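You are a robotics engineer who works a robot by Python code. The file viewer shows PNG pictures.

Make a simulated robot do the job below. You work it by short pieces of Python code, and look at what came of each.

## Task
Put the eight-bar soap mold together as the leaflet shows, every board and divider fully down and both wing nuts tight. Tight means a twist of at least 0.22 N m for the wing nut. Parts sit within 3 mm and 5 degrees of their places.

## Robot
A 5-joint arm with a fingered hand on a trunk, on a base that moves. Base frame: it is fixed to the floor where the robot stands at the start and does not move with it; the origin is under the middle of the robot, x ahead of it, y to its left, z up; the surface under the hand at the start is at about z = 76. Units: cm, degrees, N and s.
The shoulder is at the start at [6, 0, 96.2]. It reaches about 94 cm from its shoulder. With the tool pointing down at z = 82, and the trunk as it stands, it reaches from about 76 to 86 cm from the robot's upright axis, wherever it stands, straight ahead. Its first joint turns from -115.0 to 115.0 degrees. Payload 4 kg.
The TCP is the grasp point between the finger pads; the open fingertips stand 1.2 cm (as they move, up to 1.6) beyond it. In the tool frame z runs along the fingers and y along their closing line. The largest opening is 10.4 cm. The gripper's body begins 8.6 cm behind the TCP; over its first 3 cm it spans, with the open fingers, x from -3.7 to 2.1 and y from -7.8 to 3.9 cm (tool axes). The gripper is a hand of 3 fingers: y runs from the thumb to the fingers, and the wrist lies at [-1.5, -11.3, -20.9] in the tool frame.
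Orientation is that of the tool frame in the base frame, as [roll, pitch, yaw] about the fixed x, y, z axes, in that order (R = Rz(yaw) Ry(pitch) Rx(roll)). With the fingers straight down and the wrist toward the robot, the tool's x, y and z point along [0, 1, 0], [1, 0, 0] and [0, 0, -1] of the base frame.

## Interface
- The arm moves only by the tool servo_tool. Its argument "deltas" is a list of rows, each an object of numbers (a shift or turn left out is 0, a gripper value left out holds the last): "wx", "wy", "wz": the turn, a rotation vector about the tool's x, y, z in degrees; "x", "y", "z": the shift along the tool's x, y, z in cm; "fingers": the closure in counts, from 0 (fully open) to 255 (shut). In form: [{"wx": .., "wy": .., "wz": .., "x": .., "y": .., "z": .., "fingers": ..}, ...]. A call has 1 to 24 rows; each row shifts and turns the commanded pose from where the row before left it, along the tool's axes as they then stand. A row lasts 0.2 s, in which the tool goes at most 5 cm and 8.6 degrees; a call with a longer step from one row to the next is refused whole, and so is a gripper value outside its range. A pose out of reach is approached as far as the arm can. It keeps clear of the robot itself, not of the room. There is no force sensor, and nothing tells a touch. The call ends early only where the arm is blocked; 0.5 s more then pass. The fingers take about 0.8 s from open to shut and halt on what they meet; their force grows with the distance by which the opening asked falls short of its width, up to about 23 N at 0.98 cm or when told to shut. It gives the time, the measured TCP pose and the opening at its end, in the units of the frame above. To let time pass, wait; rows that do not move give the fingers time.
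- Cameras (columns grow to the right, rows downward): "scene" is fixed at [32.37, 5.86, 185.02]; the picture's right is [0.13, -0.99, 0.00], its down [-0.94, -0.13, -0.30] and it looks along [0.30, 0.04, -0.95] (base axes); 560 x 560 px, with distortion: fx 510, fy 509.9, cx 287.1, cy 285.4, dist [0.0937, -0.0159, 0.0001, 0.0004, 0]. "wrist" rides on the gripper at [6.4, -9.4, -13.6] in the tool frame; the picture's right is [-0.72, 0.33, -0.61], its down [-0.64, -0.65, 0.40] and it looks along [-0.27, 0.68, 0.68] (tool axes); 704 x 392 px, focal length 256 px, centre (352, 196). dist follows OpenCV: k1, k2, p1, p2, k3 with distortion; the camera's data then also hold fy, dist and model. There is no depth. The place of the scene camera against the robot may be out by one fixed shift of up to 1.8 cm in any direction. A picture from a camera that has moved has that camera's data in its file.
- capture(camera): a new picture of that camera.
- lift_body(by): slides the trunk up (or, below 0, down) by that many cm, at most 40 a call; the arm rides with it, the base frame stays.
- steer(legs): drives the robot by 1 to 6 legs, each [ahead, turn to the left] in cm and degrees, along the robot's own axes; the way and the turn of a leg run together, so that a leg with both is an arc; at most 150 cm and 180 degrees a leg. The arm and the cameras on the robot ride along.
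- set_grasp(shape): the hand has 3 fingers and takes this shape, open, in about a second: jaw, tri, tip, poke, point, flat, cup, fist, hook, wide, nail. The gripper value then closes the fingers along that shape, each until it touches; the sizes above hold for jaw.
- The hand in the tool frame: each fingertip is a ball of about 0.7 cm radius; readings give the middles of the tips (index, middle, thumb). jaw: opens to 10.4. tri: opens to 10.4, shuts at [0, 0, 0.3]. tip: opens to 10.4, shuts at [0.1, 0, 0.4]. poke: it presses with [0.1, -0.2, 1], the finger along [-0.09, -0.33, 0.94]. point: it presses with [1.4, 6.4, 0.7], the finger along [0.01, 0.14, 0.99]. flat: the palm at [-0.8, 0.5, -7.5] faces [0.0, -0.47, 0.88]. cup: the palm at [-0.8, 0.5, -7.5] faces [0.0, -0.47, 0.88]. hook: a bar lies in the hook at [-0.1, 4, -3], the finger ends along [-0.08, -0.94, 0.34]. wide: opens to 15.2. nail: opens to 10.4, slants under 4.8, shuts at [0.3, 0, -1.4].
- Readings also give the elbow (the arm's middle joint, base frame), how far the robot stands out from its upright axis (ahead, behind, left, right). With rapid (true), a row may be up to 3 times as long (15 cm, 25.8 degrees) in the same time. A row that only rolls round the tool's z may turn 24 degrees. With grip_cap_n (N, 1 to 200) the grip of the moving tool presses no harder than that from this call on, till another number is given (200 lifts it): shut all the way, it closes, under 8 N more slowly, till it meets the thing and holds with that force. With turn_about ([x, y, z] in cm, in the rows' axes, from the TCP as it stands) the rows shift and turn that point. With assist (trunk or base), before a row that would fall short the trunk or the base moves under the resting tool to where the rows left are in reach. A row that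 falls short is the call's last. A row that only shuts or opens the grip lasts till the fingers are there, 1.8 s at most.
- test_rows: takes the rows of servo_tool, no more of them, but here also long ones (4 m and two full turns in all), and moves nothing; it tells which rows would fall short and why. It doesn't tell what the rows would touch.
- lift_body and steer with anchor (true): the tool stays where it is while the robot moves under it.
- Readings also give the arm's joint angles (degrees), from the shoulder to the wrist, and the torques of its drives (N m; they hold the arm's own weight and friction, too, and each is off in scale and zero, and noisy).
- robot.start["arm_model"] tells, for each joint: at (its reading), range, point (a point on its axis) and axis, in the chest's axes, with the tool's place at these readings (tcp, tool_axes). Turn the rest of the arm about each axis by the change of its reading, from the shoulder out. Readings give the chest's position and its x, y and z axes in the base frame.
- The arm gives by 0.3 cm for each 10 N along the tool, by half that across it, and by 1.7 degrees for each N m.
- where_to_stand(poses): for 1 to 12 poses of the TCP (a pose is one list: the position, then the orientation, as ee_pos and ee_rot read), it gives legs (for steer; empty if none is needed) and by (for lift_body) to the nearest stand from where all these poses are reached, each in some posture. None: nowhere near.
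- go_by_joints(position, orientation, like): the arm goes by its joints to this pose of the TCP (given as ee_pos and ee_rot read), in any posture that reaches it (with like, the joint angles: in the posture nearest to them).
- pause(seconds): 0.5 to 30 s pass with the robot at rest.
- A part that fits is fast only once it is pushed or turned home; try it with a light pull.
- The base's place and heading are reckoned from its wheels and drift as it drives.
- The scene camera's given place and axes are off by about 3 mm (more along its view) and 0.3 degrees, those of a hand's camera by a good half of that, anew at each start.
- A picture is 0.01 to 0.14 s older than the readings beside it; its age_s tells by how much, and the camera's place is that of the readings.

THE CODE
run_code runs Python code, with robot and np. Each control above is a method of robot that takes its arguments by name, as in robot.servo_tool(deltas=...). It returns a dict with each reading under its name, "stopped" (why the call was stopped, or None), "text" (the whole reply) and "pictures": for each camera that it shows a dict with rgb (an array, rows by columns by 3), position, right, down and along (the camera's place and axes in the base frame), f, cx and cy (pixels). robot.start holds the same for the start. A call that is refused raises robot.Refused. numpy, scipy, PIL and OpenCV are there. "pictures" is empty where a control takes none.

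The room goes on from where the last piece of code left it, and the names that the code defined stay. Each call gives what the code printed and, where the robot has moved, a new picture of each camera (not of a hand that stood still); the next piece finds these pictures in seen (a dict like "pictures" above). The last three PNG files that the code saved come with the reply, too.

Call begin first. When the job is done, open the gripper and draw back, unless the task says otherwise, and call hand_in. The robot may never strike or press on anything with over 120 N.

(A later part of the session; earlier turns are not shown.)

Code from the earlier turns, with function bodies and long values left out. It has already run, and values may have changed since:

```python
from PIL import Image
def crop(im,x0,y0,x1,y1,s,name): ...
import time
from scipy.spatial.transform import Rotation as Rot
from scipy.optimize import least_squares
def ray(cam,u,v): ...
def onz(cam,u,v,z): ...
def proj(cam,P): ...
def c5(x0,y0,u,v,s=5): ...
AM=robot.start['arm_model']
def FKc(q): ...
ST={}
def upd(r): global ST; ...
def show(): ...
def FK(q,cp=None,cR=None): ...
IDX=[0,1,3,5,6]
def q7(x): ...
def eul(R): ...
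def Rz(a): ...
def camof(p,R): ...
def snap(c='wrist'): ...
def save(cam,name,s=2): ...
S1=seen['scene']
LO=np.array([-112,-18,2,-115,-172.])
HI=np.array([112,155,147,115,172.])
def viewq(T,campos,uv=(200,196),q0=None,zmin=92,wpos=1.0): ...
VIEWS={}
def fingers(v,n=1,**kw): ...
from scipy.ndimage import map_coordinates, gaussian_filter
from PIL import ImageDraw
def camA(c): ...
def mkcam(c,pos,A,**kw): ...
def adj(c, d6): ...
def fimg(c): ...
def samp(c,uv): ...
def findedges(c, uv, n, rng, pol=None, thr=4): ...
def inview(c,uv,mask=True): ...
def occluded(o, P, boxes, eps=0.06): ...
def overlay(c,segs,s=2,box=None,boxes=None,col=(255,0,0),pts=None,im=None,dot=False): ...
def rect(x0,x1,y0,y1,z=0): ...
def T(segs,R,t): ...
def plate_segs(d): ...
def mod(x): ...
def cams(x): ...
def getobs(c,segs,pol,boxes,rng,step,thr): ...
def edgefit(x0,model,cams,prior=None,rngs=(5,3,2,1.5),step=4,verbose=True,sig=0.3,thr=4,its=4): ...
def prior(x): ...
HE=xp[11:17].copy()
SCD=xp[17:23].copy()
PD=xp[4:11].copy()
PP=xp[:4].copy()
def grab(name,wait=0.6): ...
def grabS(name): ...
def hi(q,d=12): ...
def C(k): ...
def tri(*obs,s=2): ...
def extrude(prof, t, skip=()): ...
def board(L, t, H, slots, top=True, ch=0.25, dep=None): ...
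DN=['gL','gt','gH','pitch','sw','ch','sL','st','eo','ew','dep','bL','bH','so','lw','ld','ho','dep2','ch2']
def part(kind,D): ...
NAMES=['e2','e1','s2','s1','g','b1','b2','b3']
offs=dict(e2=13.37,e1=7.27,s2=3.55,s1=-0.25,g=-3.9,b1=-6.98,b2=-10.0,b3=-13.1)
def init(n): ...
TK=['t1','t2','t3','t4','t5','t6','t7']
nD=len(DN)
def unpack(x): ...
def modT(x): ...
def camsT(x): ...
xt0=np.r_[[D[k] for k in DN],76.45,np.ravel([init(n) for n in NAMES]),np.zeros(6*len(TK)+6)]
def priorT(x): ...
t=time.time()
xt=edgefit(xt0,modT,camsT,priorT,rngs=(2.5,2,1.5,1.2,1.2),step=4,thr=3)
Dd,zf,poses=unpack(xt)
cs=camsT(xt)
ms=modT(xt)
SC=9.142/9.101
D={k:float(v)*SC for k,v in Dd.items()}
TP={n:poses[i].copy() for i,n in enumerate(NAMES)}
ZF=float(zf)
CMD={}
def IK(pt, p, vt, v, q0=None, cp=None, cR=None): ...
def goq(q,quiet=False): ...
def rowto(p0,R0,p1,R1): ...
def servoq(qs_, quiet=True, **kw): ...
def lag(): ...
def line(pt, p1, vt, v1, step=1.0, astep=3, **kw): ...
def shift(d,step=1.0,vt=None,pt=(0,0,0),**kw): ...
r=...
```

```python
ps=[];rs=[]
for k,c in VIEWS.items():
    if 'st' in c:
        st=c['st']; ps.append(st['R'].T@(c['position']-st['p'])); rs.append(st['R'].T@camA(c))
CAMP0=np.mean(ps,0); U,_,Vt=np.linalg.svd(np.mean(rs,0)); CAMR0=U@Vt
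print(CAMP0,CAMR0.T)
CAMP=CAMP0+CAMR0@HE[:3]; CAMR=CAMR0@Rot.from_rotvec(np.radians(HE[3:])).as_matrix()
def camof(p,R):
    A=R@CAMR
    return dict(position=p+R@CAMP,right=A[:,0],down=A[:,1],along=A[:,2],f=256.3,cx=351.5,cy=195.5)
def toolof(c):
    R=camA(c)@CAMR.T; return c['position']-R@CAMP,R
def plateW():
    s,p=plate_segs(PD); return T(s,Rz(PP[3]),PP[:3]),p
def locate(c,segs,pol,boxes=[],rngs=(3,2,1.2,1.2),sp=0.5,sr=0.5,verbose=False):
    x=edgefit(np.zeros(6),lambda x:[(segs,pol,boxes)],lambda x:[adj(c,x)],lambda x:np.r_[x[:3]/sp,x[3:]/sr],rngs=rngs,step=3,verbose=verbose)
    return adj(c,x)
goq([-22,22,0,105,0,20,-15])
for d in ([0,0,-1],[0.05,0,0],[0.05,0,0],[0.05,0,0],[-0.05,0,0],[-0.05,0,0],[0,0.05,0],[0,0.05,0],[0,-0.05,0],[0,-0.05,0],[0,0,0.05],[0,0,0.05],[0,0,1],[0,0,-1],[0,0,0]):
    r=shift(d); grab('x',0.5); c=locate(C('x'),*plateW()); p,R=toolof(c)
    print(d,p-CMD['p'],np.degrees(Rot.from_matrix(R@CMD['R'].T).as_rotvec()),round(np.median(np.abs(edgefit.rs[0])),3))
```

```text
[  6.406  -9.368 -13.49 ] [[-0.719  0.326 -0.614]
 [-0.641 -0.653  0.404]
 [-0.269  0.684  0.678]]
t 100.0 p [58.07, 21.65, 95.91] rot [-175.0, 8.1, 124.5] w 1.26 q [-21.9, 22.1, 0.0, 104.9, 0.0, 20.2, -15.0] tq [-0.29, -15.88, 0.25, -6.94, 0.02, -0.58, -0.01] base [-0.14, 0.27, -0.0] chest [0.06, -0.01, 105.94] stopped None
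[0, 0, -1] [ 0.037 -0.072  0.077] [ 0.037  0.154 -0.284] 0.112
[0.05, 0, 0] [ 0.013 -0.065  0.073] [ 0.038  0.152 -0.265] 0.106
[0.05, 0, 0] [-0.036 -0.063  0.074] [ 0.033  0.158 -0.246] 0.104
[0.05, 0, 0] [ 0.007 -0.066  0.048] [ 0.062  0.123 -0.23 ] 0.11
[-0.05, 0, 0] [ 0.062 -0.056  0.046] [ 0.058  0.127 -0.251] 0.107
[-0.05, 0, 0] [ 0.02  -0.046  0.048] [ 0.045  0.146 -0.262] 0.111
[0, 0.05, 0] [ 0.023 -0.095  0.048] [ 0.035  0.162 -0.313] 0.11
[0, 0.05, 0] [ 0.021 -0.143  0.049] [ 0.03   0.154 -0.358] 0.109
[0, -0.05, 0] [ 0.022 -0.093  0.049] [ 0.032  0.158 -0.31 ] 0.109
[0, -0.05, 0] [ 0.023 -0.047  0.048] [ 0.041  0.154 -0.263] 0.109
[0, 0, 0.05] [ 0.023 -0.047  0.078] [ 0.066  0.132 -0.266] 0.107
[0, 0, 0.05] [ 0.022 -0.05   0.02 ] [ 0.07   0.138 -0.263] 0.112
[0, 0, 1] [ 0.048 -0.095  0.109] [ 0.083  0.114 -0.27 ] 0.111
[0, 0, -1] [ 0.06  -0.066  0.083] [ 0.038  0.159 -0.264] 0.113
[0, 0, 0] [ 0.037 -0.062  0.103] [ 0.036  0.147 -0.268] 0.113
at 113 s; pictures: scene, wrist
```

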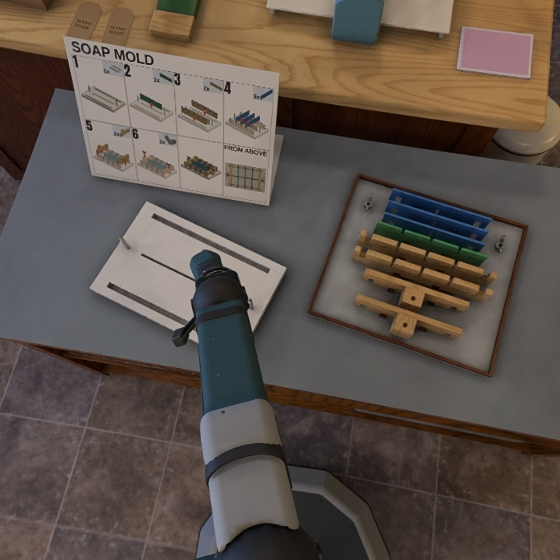

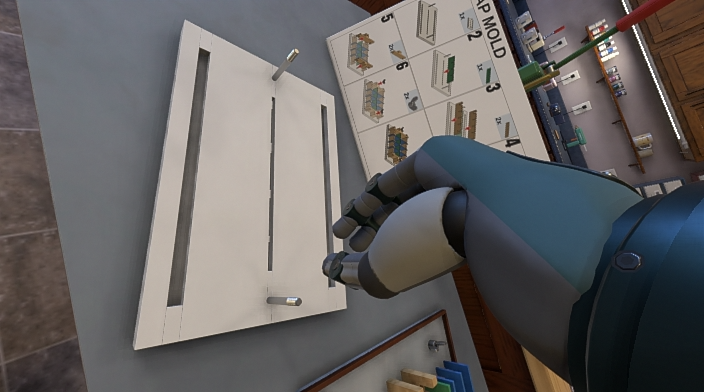

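```python
ZT=76.35
for k,u,v in [('p4',55,0),('p4',186,390),('p1',304,0),('p1',404,155),('p3',374,0),('p3',435,134),('t3',479,2),('t3',500,390),('p1',375,388),('p1',474,293),('p3',318,388),('p3',468,272),('t7',494,0),('t7',646,181),('t7',600,204)]:
    print(k,onz(C(k),u,v,ZT))
# counter behind
print(tri(('t1',790,270),('t6',688,203)),tri(('t3',2*72,2*18),('t1',815,255)))
print([onz(adj(S1,SCD),u,v,0) for u,v in [(17,179),(0,168)]])
print(tri(('leaf2',2*171,2*305),(adj(S1,SCD),2*279.3,2*73)),tri(('leaf1',572,566),(adj(S1,SCD),2*63.5,2*36)))
WP=np.array(AM['tool_axes'])@(np.array(AM['point'][6])-AM['tcp']); AX=np.array(AM['tool_axes'])@np.array(AM['axis'][6]); AX/=np.linalg.norm(AX); print(WP,AX)
def Rtool(psi,phi=0):
    # closing line y at azimuth psi, fingers down, tilted by phi about y
    R0=np.array([[0,1,0],[1,0,0],[0,0,-1.]])
    return Rz(psi)@R0@Rot.from_euler('y',phi,degrees=True).as_matrix()
def shoulder_line(p,R):
    w=p+R@WP; a=(R@AX)[:2]; return w[:2],a/np.linalg.norm(a)
def stand(p,R,x0=6.0,slope=0.05):
    w,a=shoulder_line(p,R)
    r=(w[0]-x0-slope*w[1])/(a[0]-slope*a[1]); return w-r*a,r
g=TP['g']; Rg=Rtool(g[2]-90); pg=np.r_[g[:2],0]+Rz(g[2])@[1.9,0,0]+[0,0,ZF+D['gH']-1.5]
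print(pg,stand(pg,Rg)); print(stand(PP[:3]+Rz(PP[3])@[1.9,0,4],Rtool(PP[3]-90)))
```

```text
p4 [46.913 67.456 76.35 ]
p4 [45.086 22.927 76.35 ]
p1 [44.989 27.124 76.35 ]
p1 [46.393 47.358 76.35 ]
p3 [45.758 38.259 76.35 ]
p3 [46.851 53.408 76.35 ]
t3 [ 41.969 -41.287  76.35 ]
t3 [46.212 32.226 76.35 ]
p1 [74.288 74.598 76.35 ]
p1 [51.12  75.002 76.35 ]
p3 [81.607 73.939 76.35 ]
p3 [52.764 75.153 76.35 ]
t7 [ 82.159 -79.133  76.35 ]
t7 [ 41.122 -76.337  76.35 ]
t7 [ 45.804 -64.909  76.35 ]
(array([104.575, -39.467,  86.849]), np.float64(0.020131159629150235)) (array([ 98.928, -36.489,  92.177]), np.float64(0.21552875515566106))
[array([119.36 , 124.114,   0.   ]), array([123.081, 131.743,   0.   ])]
(array([ 99.683,  16.218, 102.337]), np.float64(0.02274161540365013)) (array([101.642,  58.033, 102.303]), np.float64(0.0896622816395468))
[ -1.511  -7.134 -15.334] [0.    0.602 0.799]
[ 79.023 -17.579  81.01 ] (array([ 5.838, -3.24 ]), np.float64(67.42646633906605))
(array([ 8.558, 51.156]), np.float64(52.114049925736424))
at 113 s; pictures: none, as the robot has not moved
```

```python
goq([-40,-8,0,118,0,33,0])
def steer(legs):
    r=robot.steer(legs=[[float(a),float(b)] for a,b in legs]); upd(r); CMD['p'],CMD['R']=FK(CMD['q']); show(); 
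    if r['stopped']: print(r['text'])
    return r
r=steer([[6,0],[0,-92.7],[-2.8,0]])
print(r['text'])
```

```text
t 115.0 p [39.52, 29.95, 110.59] rot [-179.8, 0.1, 130.1] w 1.26 q [-39.9, -7.9, 0.0, 117.8, 0.0, 33.3, -0.2] tq [-0.27, -7.41, 0.19, -7.72, 0.03, -0.51, -0.02] base [-0.14, 0.27, -0.0] chest [0.06, -0.02, 105.94] stopped None
t 120.6 p [35.02, -37.36, 110.58] rot [-179.7, 0.1, 38.4] w 1.26 q [-39.9, -7.9, 0.0, 117.8, 0.0, 33.4, -0.1] tq [0.34, -7.94, 0.25, -7.39, 0.02, -0.63, -0.1] base [6.09, 3.0, -91.5] chest [6.17, 2.97, 105.85] stopped None
clock: 120.6
ee_pos: [35.02, -37.36, 110.58]
ee_rot: [-179.7, 0.1, 38.4]
grip_width: 1.26
shape: jaw
fingertips: [[0.67, 1.33, 0.44], [-1.12, 1.37, 0.36], [0.02, -1.35, 0.22]]
joint angles: [-39.9, -7.9, 0.0, 117.8, 0.0, 33.4, -0.1]
joint torques: [0.34, -7.94, 0.25, -7.39, 0.02, -0.63, -0.1]
elbow: [5.33, -2.1, 140.3]
trunk travel left (down, up): [-57.2, 41.8]
robot x, y, heading: [6.09, 3.0, -91.5]
stands out: [44.8, 28.6, 34.2, 32.6]
chest position: [6.17, 2.97, 105.85]
chest axes: [[-0.0263, -0.9997, 0.0006], [0.9997, -0.0263, -0.0001], [0.0002, 0.0006, 1.0]]
at 121 s; pictures: scene, wrist
```

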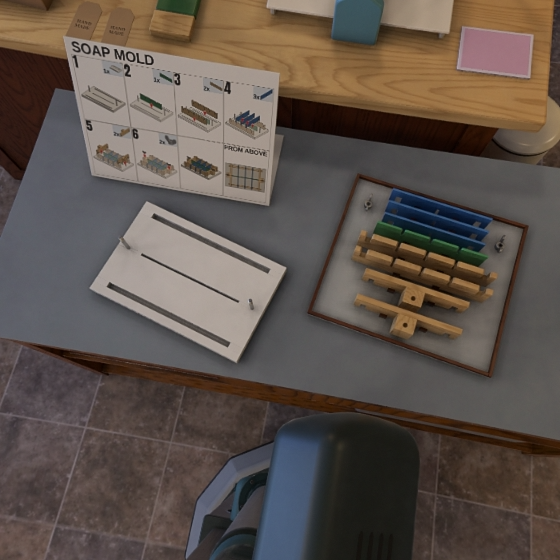

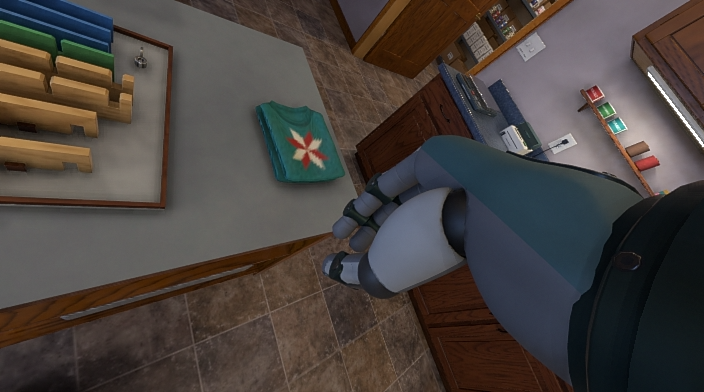

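```python
DR=dict(a=0.0,t=np.zeros(3))   # world = Rz(a) odom + t
CW={}
def setCW():
    CW['p']=Rz(DR['a'])@ST['cp']+DR['t']; U,_,Vt=np.linalg.svd(Rz(DR['a'])@ST['cR']); CW['R']=U@Vt
setCW()
_AXS=[np.array(a,float)/max(1e-9,np.linalg.norm(a)) for a in AM['axis']]; _PTS=[np.array(p,float) for p in AM['point']]
U,_,Vt=np.linalg.svd(np.array(AM['tool_axes']).T); _R0=U@Vt
def _rod(a,t):
    K=np.array([[0,-a[2],a[1]],[a[2],0,-a[0]],[-a[1],a[0],0]]); return np.eye(3)+np.sin(t)*K+(1-np.cos(t))*K@K
def FKc(q):
    R=_R0; p=np.array(AM['tcp'],float)
    for i in (6,5,3,1,0):
        Ri=_rod(_AXS[i],np.radians(q[i]-AM['at'][i])); p=Ri@(p-_PTS[i])+_PTS[i]; R=Ri@R
    return p,R
def FK(q,cp=None,cR=None):
    cp=CW['p'] if cp is None else cp; cR=CW['R'] if cR is None else cR
    p,R=FKc(q); return cp+cR@p,cR@R
def goq(q,quiet=False):
    q=np.array(q,float); U,_,Vt=np.linalg.svd(ST['cR']); p,R=FK(q,ST['cp'],U@Vt); z0=ST['cp'][2]
    r=robot.go_by_joints(position=p.tolist(),orientation=eul(R).tolist(),like=list(map(float,q)))
    upd(r)
    if abs(ST['cp'][2]-z0)>0.25: print('trunk moved',ST['cp'][2]-z0); setCW()
    CMD['q']=q; CMD['p'],CMD['R']=FK(q)
    if np.abs(ST['q']-q).max()>1.5: print('!! joints differ',ST['q'],q); CMD['q']=ST['q'].copy(); CMD['p'],CMD['R']=FK(CMD['q'])
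    if not quiet or r['stopped']: show()
    return r
def steer(legs):
    r=robot.steer(legs=[[float(a),float(b)] for a,b in legs]); upd(r); setCW(); CMD['p'],CMD['R']=FK(CMD['q']); show()
    if r['stopped']: print(r['text'])
    return r
def lift(by):
    r=robot.lift_body(by=float(by)); upd(r); setCW(); CMD['p'],CMD['R']=FK(CMD['q']); show(); return r
def baseW(): return CW['p'][:2],np.degrees(np.arctan2(CW['R'][1,0],CW['R'][0,0]))
def lag():
    pW=Rz(DR['a'])@ST['p']+DR['t']; RW=Rz(DR['a'])@ST['R']
    return pW-CMD['p'],np.degrees(Rot.from_matrix(RW@CMD['R'].T).as_rotvec())
# world model
POSE={n:(Rz(TP[n][2]),np.r_[TP[n][:2],ZF+(D['gH'] if n[0] in 'gs' else D['bH'])]) for n in NAMES}
def partW(n,pose=None):
    R,t=POSE[n] if pose is None else pose; s,b=part(n[0],D); return T(s,R,t),[(R,t,lo,hi_) for lo,hi_ in b]
def world(names=None,plate=True,extra_boxes=[]):
    S=[];P=[];B=list(extra_boxes)
    for n in (POSE if names is None else names):
        s,b=partW(n); S.append(s); P.append(np.zeros(len(s))); B+=b
    if plate:
        s,p=plateW(); S.append(s); P.append(p)
        B.append((Rz(PP[3]),PP[:3],[-PD[0],-PD[1],-2],[PD[0],PD[1],0]))
    return np.concatenate(S),np.concatenate(P),B
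def camW(name):
    # picture with the camera pose expected from the measured tool pose
    c=adj(VIEWS[name],HE); return mkcam(c,Rz(DR['a'])@c['position']+DR['t'],Rz(DR['a'])@camA(c))
def coarse(c,segs,boxes,rng=2.0,arng=2.0,piv=None):
    # search a shift and turn of the world that lays the model on the picture's edges
    P=[];Dn=[]
    for a,b in segs:
        L=np.linalg.norm(b-a); n=int(L/0.8)
        if n<1: continue
        t=(np.arange(n)[:,None]+.5)/n; P.append(a*(1-t)+b*t); Dn.append(np.tile((b-a)/L,(n,1)))
    P=np.concatenate(P); Dn=np.concatenate(Dn); uv=proj(c,P)
    ok=inview(c,uv)&((P-c['position'])@c['along']>5)&~occluded(c['position'],P,boxes); P,Dn,uv=P[ok],Dn[ok],uv[ok]
    t=proj(c,P+Dn*.05)-uv; t/=np.linalg.norm(t,axis=1)[:,None]; n=np.stack([t[:,1],-t[:,0]],1)
    piv=P.mean(0); best=np.zeros(3); H,W=c['rgb'].shape[:2]
    for sg,r_,st_,ar,ast in ((2.0,rng,0.2,arng,0.7),(1.0,0.2,0.05,0.6,0.2)):
        F=np.stack([gaussian_filter(c['rgb'][...,i].astype(float),sg) for i in range(3)],-1); gy,gx=np.gradient(F,axis=(0,1))
        res=[]
        g=np.arange(-r_,r_+1e-6,st_)
        for a in best[2]+np.arange(-ar,ar+1e-6,ast):
            Q=(P-piv)@Rz(a).T+piv
            for dx in best[0]+g:
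                for dy in best[1]+g:
                    w=np.rint(proj(c,Q+[dx,dy,0])).astype(int); u=np.clip(w[:,0],0,W-1); v=np.clip(w[:,1],0,H-1)
                    e=np.abs(gx[v,u]*n[:,:1]+gy[v,u]*n[:,1:]).mean(1)
                    res.append((np.sqrt(e).mean(),dx,dy,a))
        res.sort(reverse=True); best=np.array(res[0][1:])
    Ri=Rz(-best[2]); pos=Ri@(c['position']-piv-[best[0],best[1],0])+piv
    return mkcam(c,pos,Ri@camA(c)),best
def reloc(name='x',mdl=None,rng=1.6,arng=2.1,new=True,draw=None,mask=None):
    if new: grab(name)
    if mask is not None: VIEWS[name]['mask']=mask
    segs,pol,boxes=mdl or world()
    c=camW(name); b=None
    if rng: c,b=coarse(c,segs,boxes,rng,arng)
    c=locate(c,segs,pol,boxes,rngs=(2.5,1.5,1.2,1.2),sp=0.3,sr=0.3)
    p,R=toolof(c); pc,Rc=FK(CMD['q'])
    rv=np.degrees(Rot.from_matrix(R@Rc.T).as_rotvec()); a=rv[2]
    CW['p']=Rz(a)@(CW['p']-pc)+p; CW['R']=Rz(a)@CW['R']
    DR['a']=baseW()[1]-np.degrees(np.arctan2(ST['cR'][1,0],ST['cR'][0,0])); DR['t']=CW['p']-Rz(DR['a'])@ST['cp']
    CMD['p'],CMD['R']=FK(CMD['q']); r=edgefit.rs[0]
    print('reloc coarse',b,'dp',p-pc,'drot',rv,'n',len(r),'med',round(np.median(np.abs(r)),3),'base',baseW())
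    if draw: overlay(c,segs,2,boxes=boxes).save(draw)
    return c
EY=np.array([0,1.,0]); EZ=np.array([0,0,1.])
CMD['p'],CMD['R']=FK(CMD['q'])
q=IK([0,0,0],pg+[0,0,12],EZ,-EZ,[-80,30,0,80,0,30,0]); print(q,IK.err,eul(FK(q)[1]),eul(Rg))
goq([-80,0,0,110,0,33,0]); goq(q)
c=reloc(draw='a.png')
```

```text
[-79.077  51.56    0.     60.92    0.     30.528   0.061] 1.8980038073038343e-11 [180.     -0.     77.517] [180.      0.     77.749]
t 122.6 p [55.05, -11.53, 110.23] rot [-179.8, -0.3, 78.3] w 1.26 q [-80.1, 0.1, 0.0, 110.0, 0.0, 33.1, 0.4] tq [-0.27, -10.9, 0.17, -7.31, 0.01, -0.65, -0.01] base [6.09, 2.99, -91.5] chest [6.11, 2.8, 105.98] stopped None
t 124.9 p [78.95, -17.74, 93.23] rot [-179.8, -0.2, 77.4] w 1.26 q [-79.1, 51.6, 0.0, 60.7, 0.0, 30.9, 0.2] tq [0.18, -23.9, 0.16, -7.14, 0.0, -0.64, -0.05] base [6.09, 2.99, -91.5] chest [6.11, 2.79, 105.98] stopped None
reloc coarse [0.35 1.25 0.7 ] dp [-0.339 -1.223  0.174] drot [ 0.23   0.192 -1.012] n 1398 med 0.124 base (array([6.205, 3.03 ]), np.float64(-92.51880830598216))
at 125 s; pictures: scene, wrist, a.png
```

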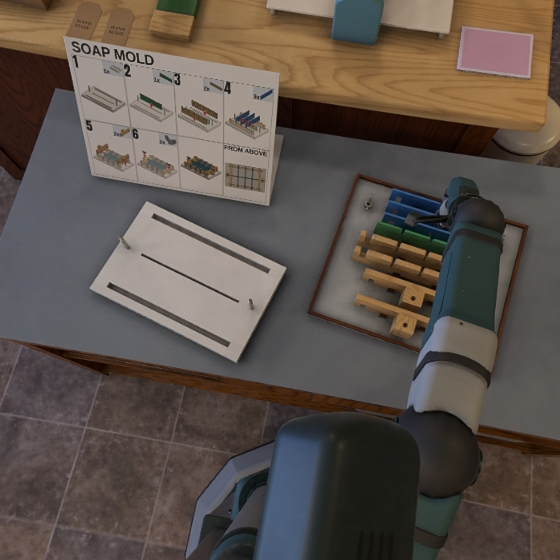

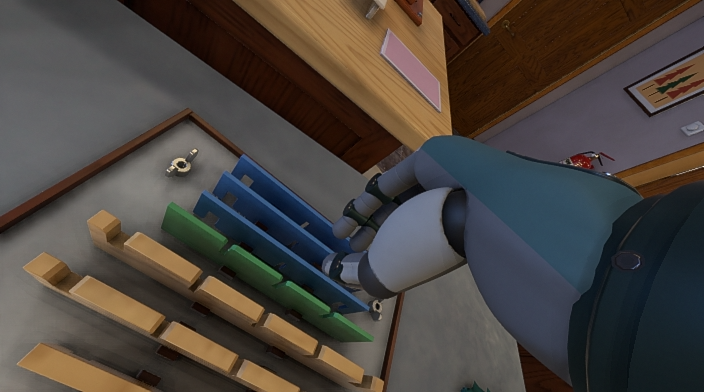

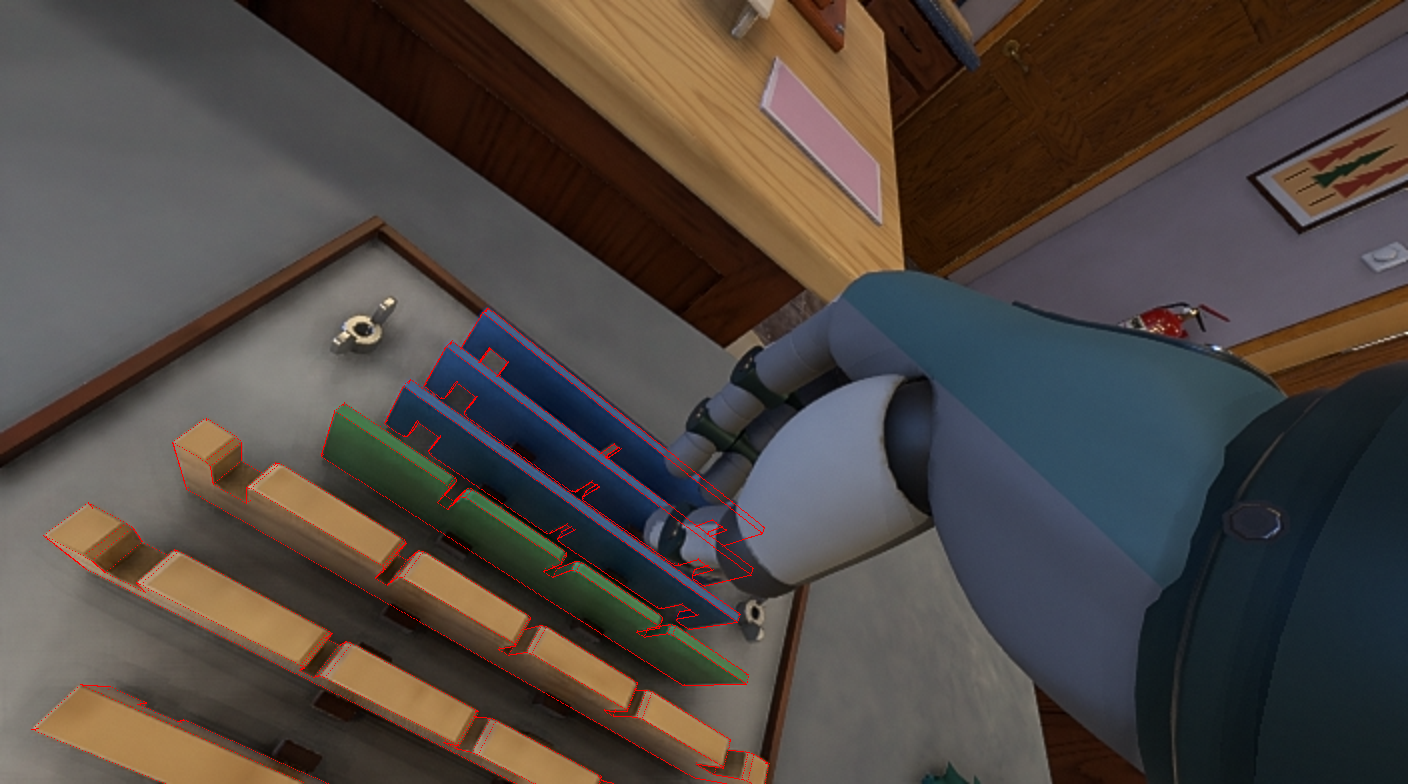

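```python
def nrm(psi): return np.array([np.cos(np.radians(psi)),np.sin(np.radians(psi)),0])
fingers(213,2)
ng=nrm(TP['g'][2]-90)
line([0,0,0],pg+[0,0,3.5],EY,ng,step=2)
c=reloc(rng=0)
line([0,0,0],pg+[0,0,3.5],EY,ng,step=1); print(eul(CMD['R']),CMD['q'])
c=grab('x'); Image.fromarray(c['rgb'][130:392,150:500]).resize((1400,1048),Image.BICUBIC).save('a.png')
```

```text
reloc coarse None dp [-0.046  0.001 -0.025] drot [-0.02   0.251  0.365] n 1373 med 0.133 base (array([6.029, 2.567]), np.float64(-92.15399444303304))
[180.     -0.077  77.749] [-80.058  58.594   0.     62.44    0.     21.973   0.189]
at 129 s; pictures: scene, wrist, a.png
```

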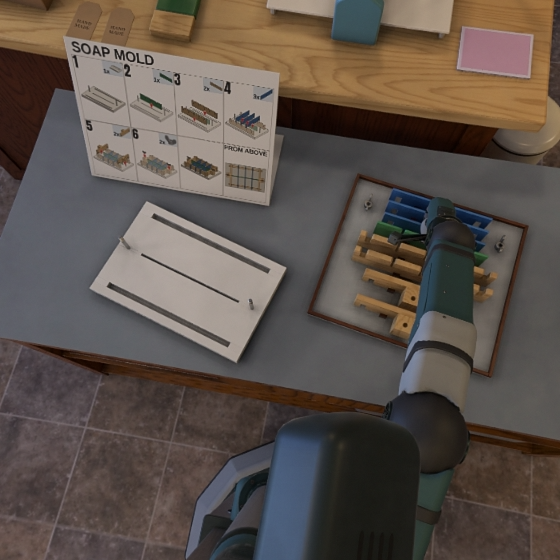

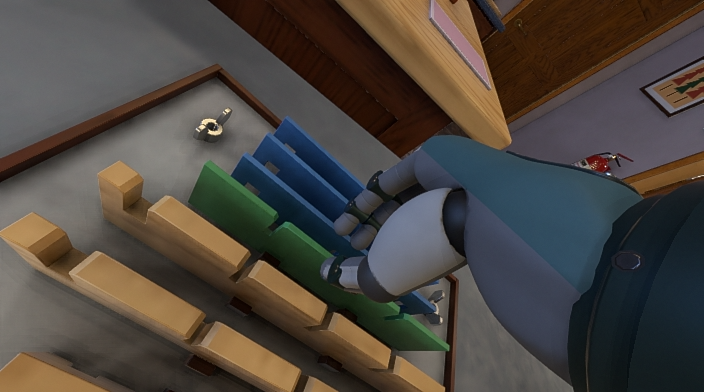

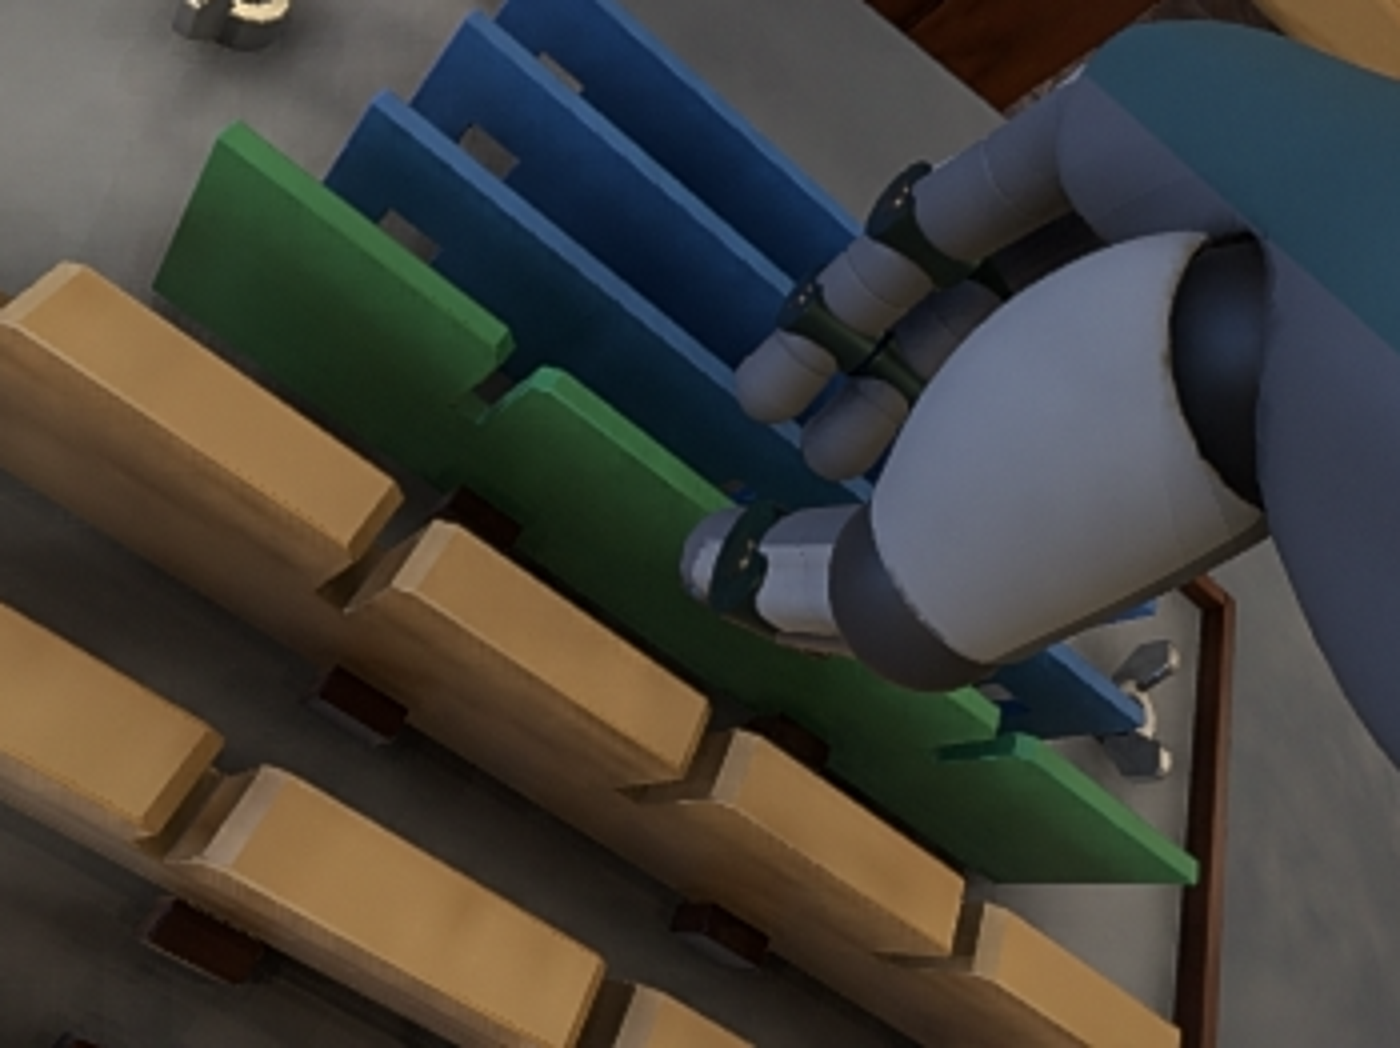

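```python
line([0,0,0],pg,EY,ng,step=0.7)
c=reloc(rng=0); print(lag(),ST['tq'])
CT=camof(np.zeros(3),np.eye(3))
def toolcam(name): return mkcam(VIEWS[name],CAMP.copy(),CAMR.copy())
def tipsdraw(im,box,s,tips=None):
    d=ImageDraw.Draw(im)
    for t in (ST['tips'] if tips is None else tips):
        u,v=(proj(CT,t)[0]-box[:2]+0.5)*s; r=0.7*256.3/((t-CAMP)@CAMR[:,2])*s; d.ellipse((u-r,v-r,u+r,v+r),outline=(255,255,0))
    return im
box=(150,130,500,392)
tipsdraw(overlay(c,partW('g')[0],4,box=box,dot=True),np.array(box),4).save('a.png')
```

```text
reloc coarse None dp [ 0.147 -0.081  0.797] drot [-0.274 -0.993 -0.148] n 1318 med 0.207 base (array([6.228, 2.674]), np.float64(-92.30200599258664))
(array([ 0.138, -0.137,  0.729]), array([-0.312, -1.058, -0.008])) [  1.73 -15.81   0.28  -2.14   0.02   0.86  -0.12]
at 131 s; pictures: scene, wrist, a.png
```

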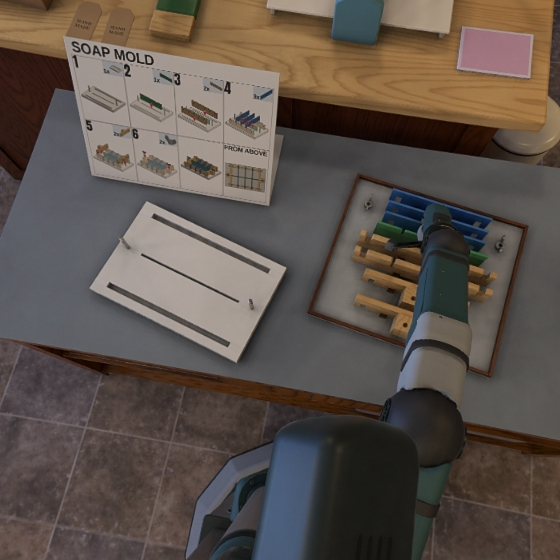

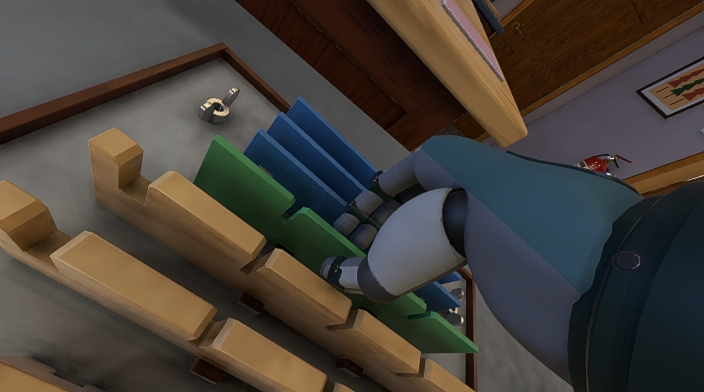

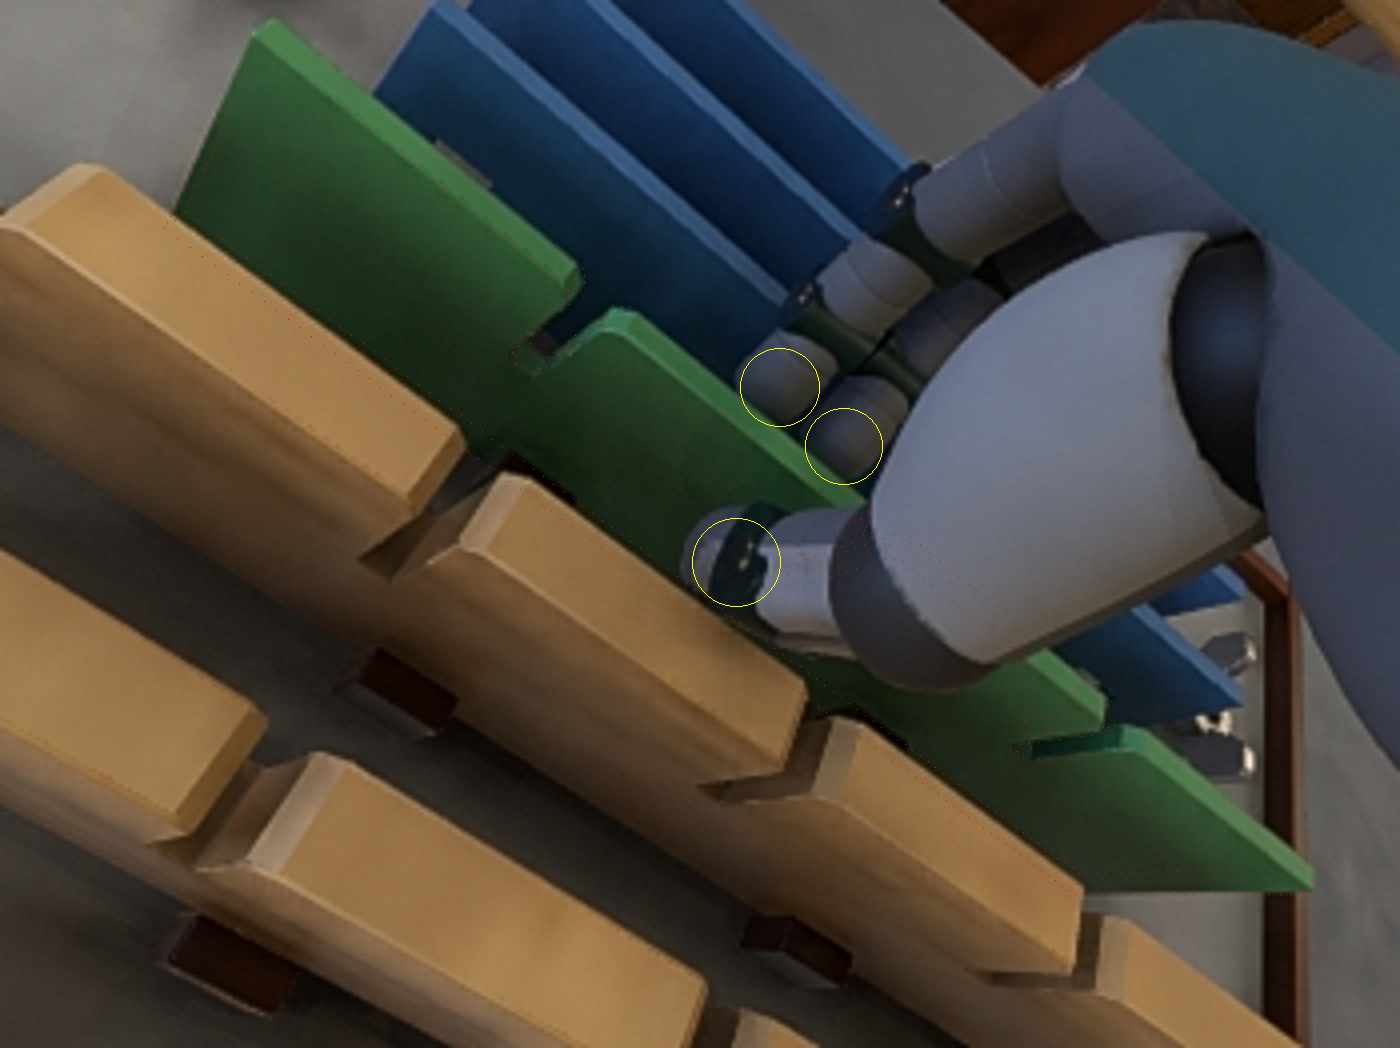

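```python
cpress=VIEWS['x']; VIEWS['press']=cpress
shift([0,0,2.5],vt=EY,step=0.7)
c=reloc(rng=0.8,arng=0.7); print(ST['tq'])
def fitpart(n,cs,boxes=[],pose=None,rngs=(3,2,1.2,1.2),sp=0.5,sr=3,verbose=False,planar=False):
    R0,t0=POSE[n] if pose is None else pose; s,b=part(n[0],D)
    def ps(x): return R0@Rot.from_rotvec(np.radians(x[3:])).as_matrix(),t0+R0@x[:3]
    def m(x):
        R,t=ps(x); return [(T(s,R,t),np.zeros(len(s)),[(R,t,lo,h) for lo,h in b]+list(boxes))]*len(cs)
    w=np.array([sp,sp,sp,sr,sr,sr],float)
    if planar: w[[2,3,4]]=[0.02,0.1,0.05]
    x=edgefit(np.zeros(6),m,lambda x:cs,lambda x:x/w,rngs=rngs,step=2.5,verbose=verbose,thr=2.5)
    return ps(x),x
def others(n): return sum([partW(k)[1] for k in POSE if k!=n],[])
for n in ('s2','s1','g','b1'):
    pose,x=fitpart(n,[c],others(n)); print(n,x,len(edgefit.rs[0]))
segs,pol,boxes=world()
overlay(c,segs,3,box=(30,100,490,392),boxes=boxes,dot=True).save('a.png')
```

```text
reloc coarse [ 0.3 -0.1  0.6] dp [-0.094  0.068 -0.683] drot [ 0.219 -0.232 -0.195] n 1109 med 0.29 base (array([6.204, 2.99 ]), np.float64(-92.49706212802822))
[  0.05 -24.64   0.2   -7.05   0.04  -0.58  -0.07]
s2 [ 0.003  0.015 -0.01  -0.045 -0.159 -0.086] 461
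s1 [ 0.003 -0.016 -0.005 -0.038 -0.112 -0.08 ] 555
g [-0.012 -0.053 -0.017  1.825 -0.192 -0.006] 335
b1 [-0.01   0.063  0.039 -1.07  -0.221  0.002] 139
at 133 s; pictures: scene, wrist, a.png
```

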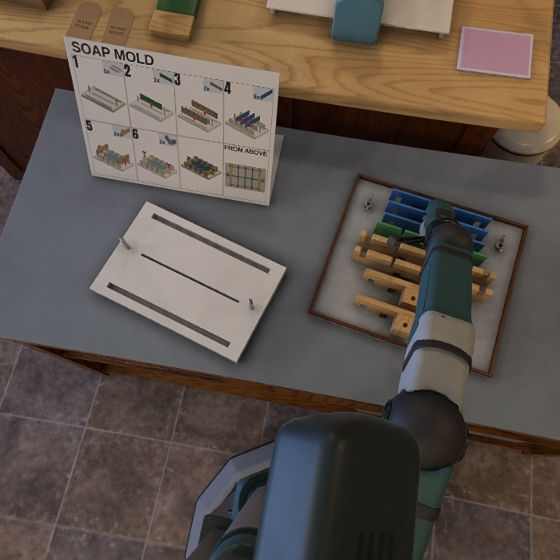

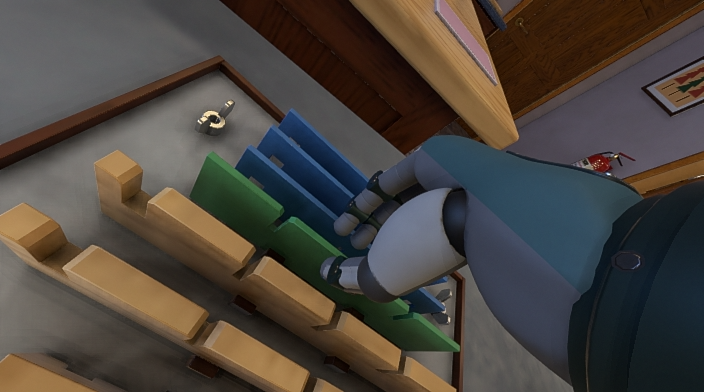

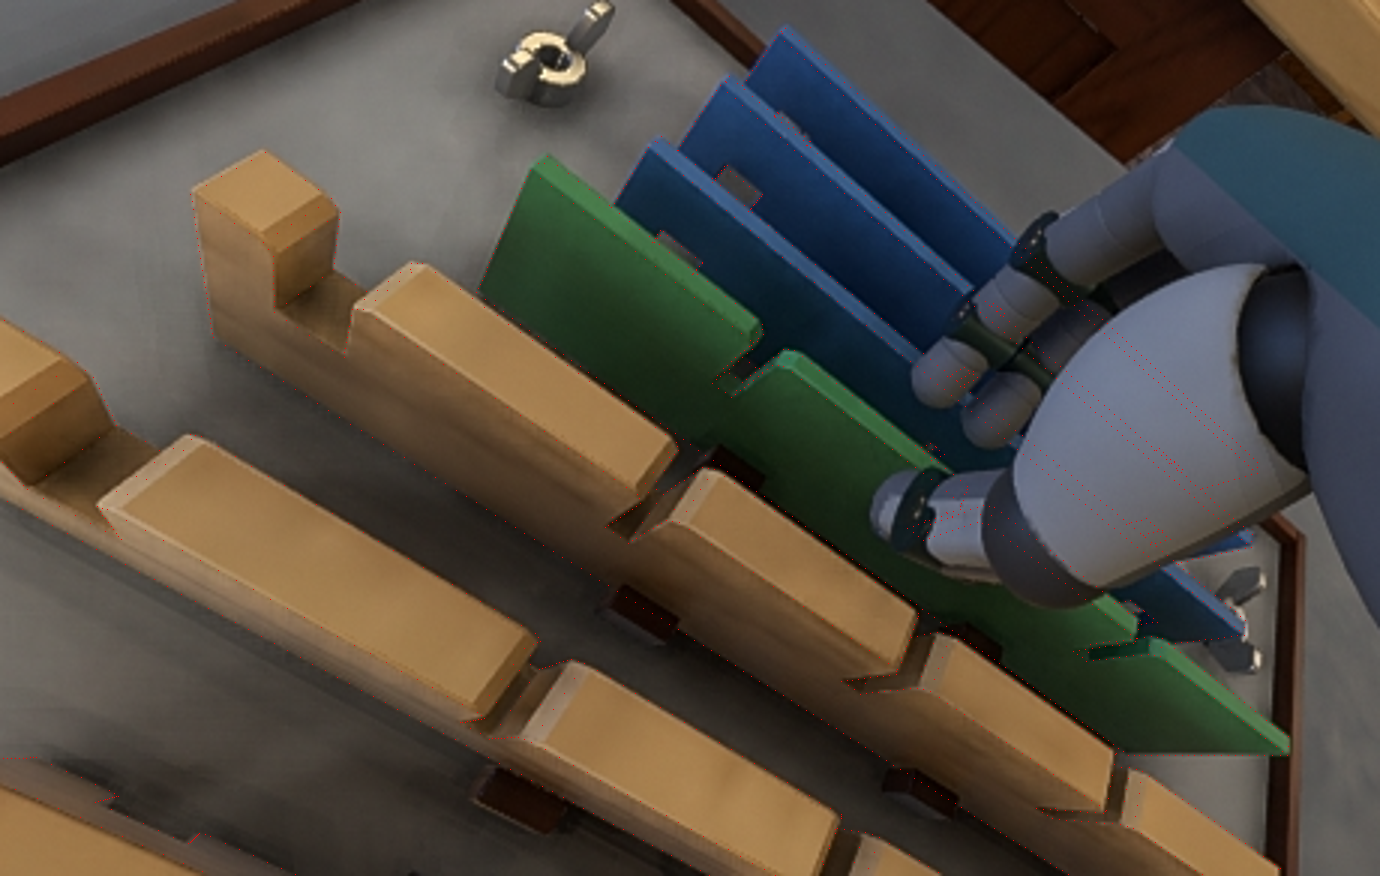

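```python
Sn=grabS('sx')
def diffimg(a,b,box,s=5,name='d.png'):
    x0,y0,x1,y1=box; A=a['rgb'][y0:y1,x0:x1].astype(float); B=b['rgb'][y0:y1,x0:x1].astype(float)
    B=B*np.median(A)/np.median(B)
    Image.fromarray(np.clip(128+3*(B-A),0,255).astype(np.uint8)).resize(((x1-x0)*s,(y1-y0)*s),Image.BICUBIC).save(name)
diffimg(S1,Sn,(300,165,540,385))
def fitall(c,names,rngs=(2.5,1.5,1.2,1.2),sp=0.15,sr=1.5):
    base=[POSE[n] for n in names]; prt=[part(n[0],D) for n in names]
    def ps(x): return [(R0@Rot.from_rotvec(np.radians(x[9+6*i:12+6*i])).as_matrix(),t0+R0@x[6+6*i:9+6*i]) for i,(R0,t0) in enumerate(base)]
    def m(x):
        S=[];B=[]
        for (R,t),(s,b) in zip(ps(x),prt): S.append(T(s,R,t)); B+=[(R,t,lo,h) for lo,h in b]
        S=np.concatenate(S); return [(S,np.zeros(len(S)),B)]
    w=np.r_[[0.3]*6,np.tile([sp,sp,0.01,sr,0.03,0.3],len(names))]
    x=edgefit(np.zeros(len(w)),m,lambda x:[adj(c,x[:6])],lambda x:x/w,rngs=rngs,step=3,thr=2.5)
    return x,ps(x)
x,ps=fitall(c,['e1','s2','s1','g','b1','b2','b3']); print(x.reshape(-1,6))
```

```text
n [1454] med [0.11]
[[-0.007 -0.011  0.006 -0.108 -0.021 -0.145]
 [-0.014  0.062 -0.    -0.36  -0.     0.043]
 [-0.015  0.033  0.001  0.086 -0.002 -0.047]
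 [-0.013  0.003 -0.002  0.083  0.002 -0.037]
 [-0.019 -0.02  -0.001  1.915 -0.001 -0.005]
 [-0.015  0.063  0.    -0.742  0.    -0.038]
 [ 0.001 -0.065  0.001 -0.244 -0.     0.012]
 [ 0.073 -0.073  0.001  0.119 -0.001 -0.032]]
at 134 s; pictures: d.png
```

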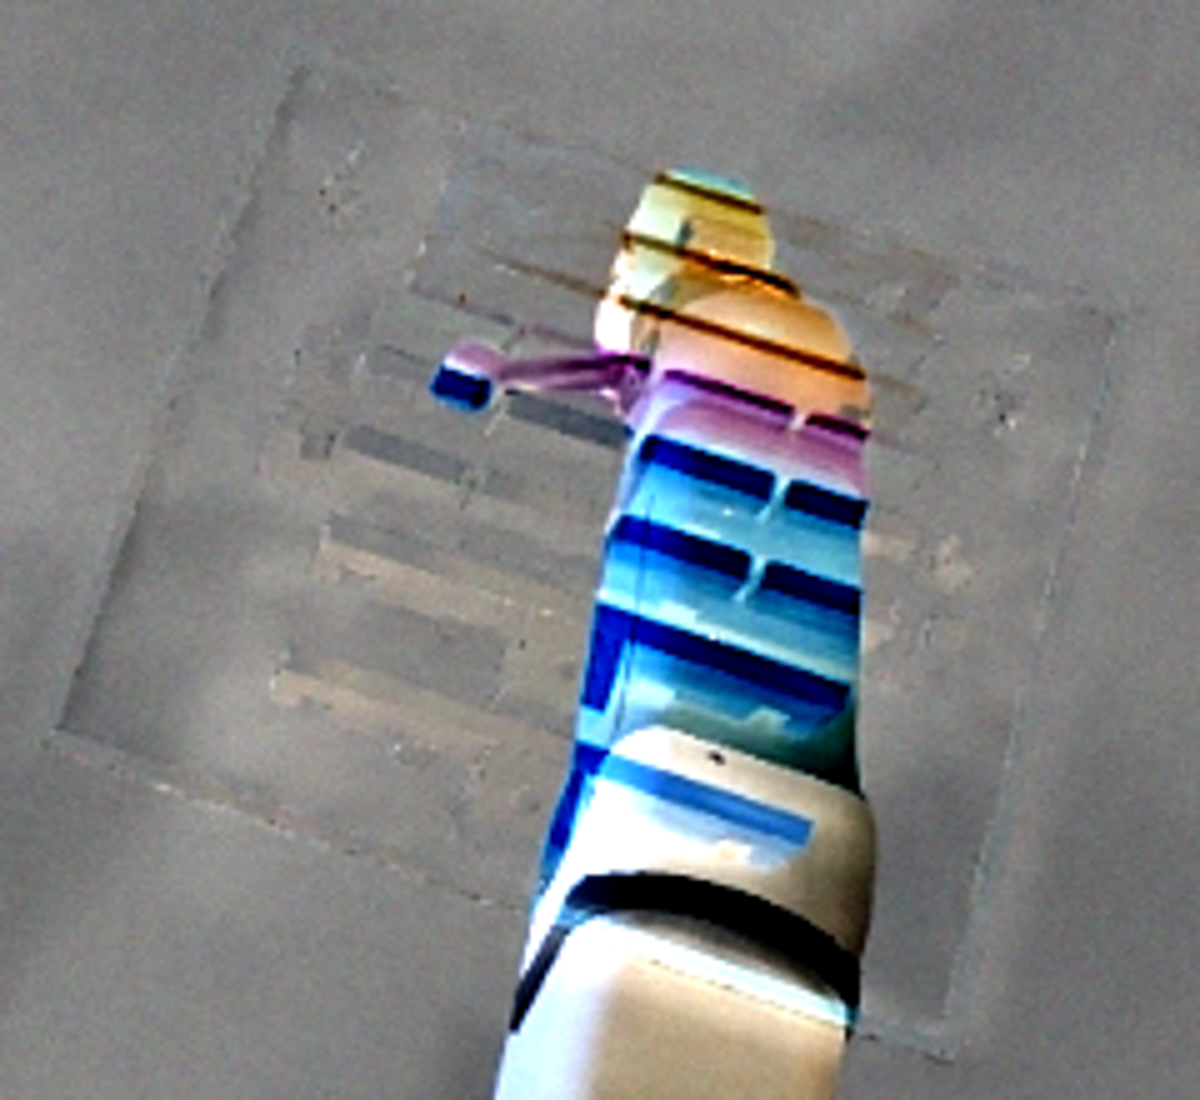

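```python
shift([0,0,10],vt=EY,step=2)
SCAM=adj(S1,SCD)
tgt=np.array([47,2,152.]); d=tgt-SCAM['position']; d/=np.linalg.norm(d)
best=None
for sg in (1,-1):
    q=IK([0,0,-3],tgt,[sg,0,0],d,[-95,-10,0,80,0,20,90*sg]); print(sg,q,IK.err,proj(SCAM,tgt))
    if IK.err<0.05 and best is None: best=q
qside=best
```

```text
1 [-96.055   4.087   0.     72.357   0.    115.    103.059] 34.76009751489965 [[372.258 230.556]]
-1 [-99.746   8.134   0.     71.508   0.    115.    -74.905] 34.818535294352685 [[372.258 230.556]]
at 135 s; pictures: scene, wrist
```

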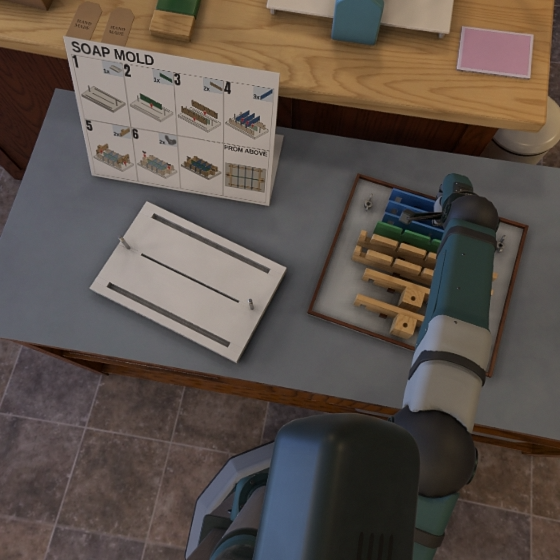

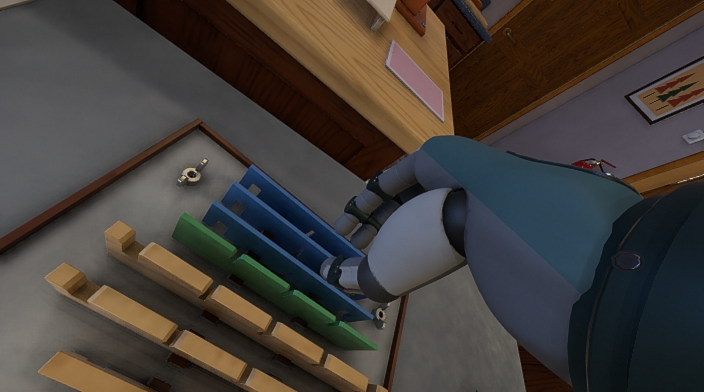

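```python
for tgt in ([47,2,152.],[52,2,148.],[56,2,142.]):
  tgt=np.array(tgt); d=tgt-SCAM['position']; d/=np.linalg.norm(d)
  for sg in (1,-1):
    q=IK([0,0,-3],tgt,[sg,0,0],d,[-95,-15,0,100,0,-20,90*sg]); print(sg,q,round(IK.err,2),proj(SCAM,tgt),camof(*FK(q))['position'])
    q=IK([0,0,-3],tgt,[sg,0,0],d,[-95,-15,0,100,0,-20,-90*sg]); print(sg,q,round(IK.err,2),proj(SCAM,tgt),camof(*FK(q))['position'])
```

```text
1 [-104.933   48.794    0.       2.       0.    -115.     108.19 ] 26.68 [[372.258 230.556]] [ 47.696   6.575 146.447]
1 [-101.641  -18.       0.     105.325    0.     -22.913 -100.344] 6.74 [[372.258 230.556]] [ 44.193  -1.253 141.45 ]
-1 [-96.798 -18.      0.    111.137   0.    -30.836  82.1  ] 5.81 [[372.258 230.556]] [ 37.163   3.444 151.376]
-1 [-96.798 -18.      0.    111.137   0.    -30.836  82.1  ] 5.81 [[372.258 230.556]] [ 37.163   3.444 151.376]
1 [-95.793  10.232   0.     68.177   0.    115.    100.53 ] 31.59 [[369.412 192.553]] [ 55.964   1.373 140.608]
1 [-100.961  -18.       0.     115.054    0.     -35.681  -99.577] 1.64 [[369.412 192.553]] [ 44.792  -1.525 135.886]
-1 [-96.309 -18.      0.    118.493   0.    -39.01   82.715] 0.31 [[369.412 192.553]] [ 36.994   3.079 146.881]
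-1 [-96.309 -18.      0.    118.493   0.    -39.01   82.715] 0.31 [[369.412 192.553]] [ 36.994   3.079 146.881]
1 [-95.493  16.522   0.     66.579   0.    115.     98.385] 28.56 [[362.879 184.636]] [ 59.442   1.603 136.05 ]
1 [-100.376  -12.72     0.     120.179    0.     -46.067  -98.492] 0.0 [[362.879 184.636]] [ 47.201  -1.452 129.88 ]
-1 [-96.034  -9.456   0.    121.142   0.    -50.798  83.605] 0.0 [[362.879 184.636]] [ 40.714   3.035 140.773]
-1 [-96.034  -9.456   0.    121.142   0.    -50.798  83.605] 0.0 [[362.879 184.636]] [ 40.714   3.035 140.773]
at 135 s; pictures: none, as the robot has not moved
```

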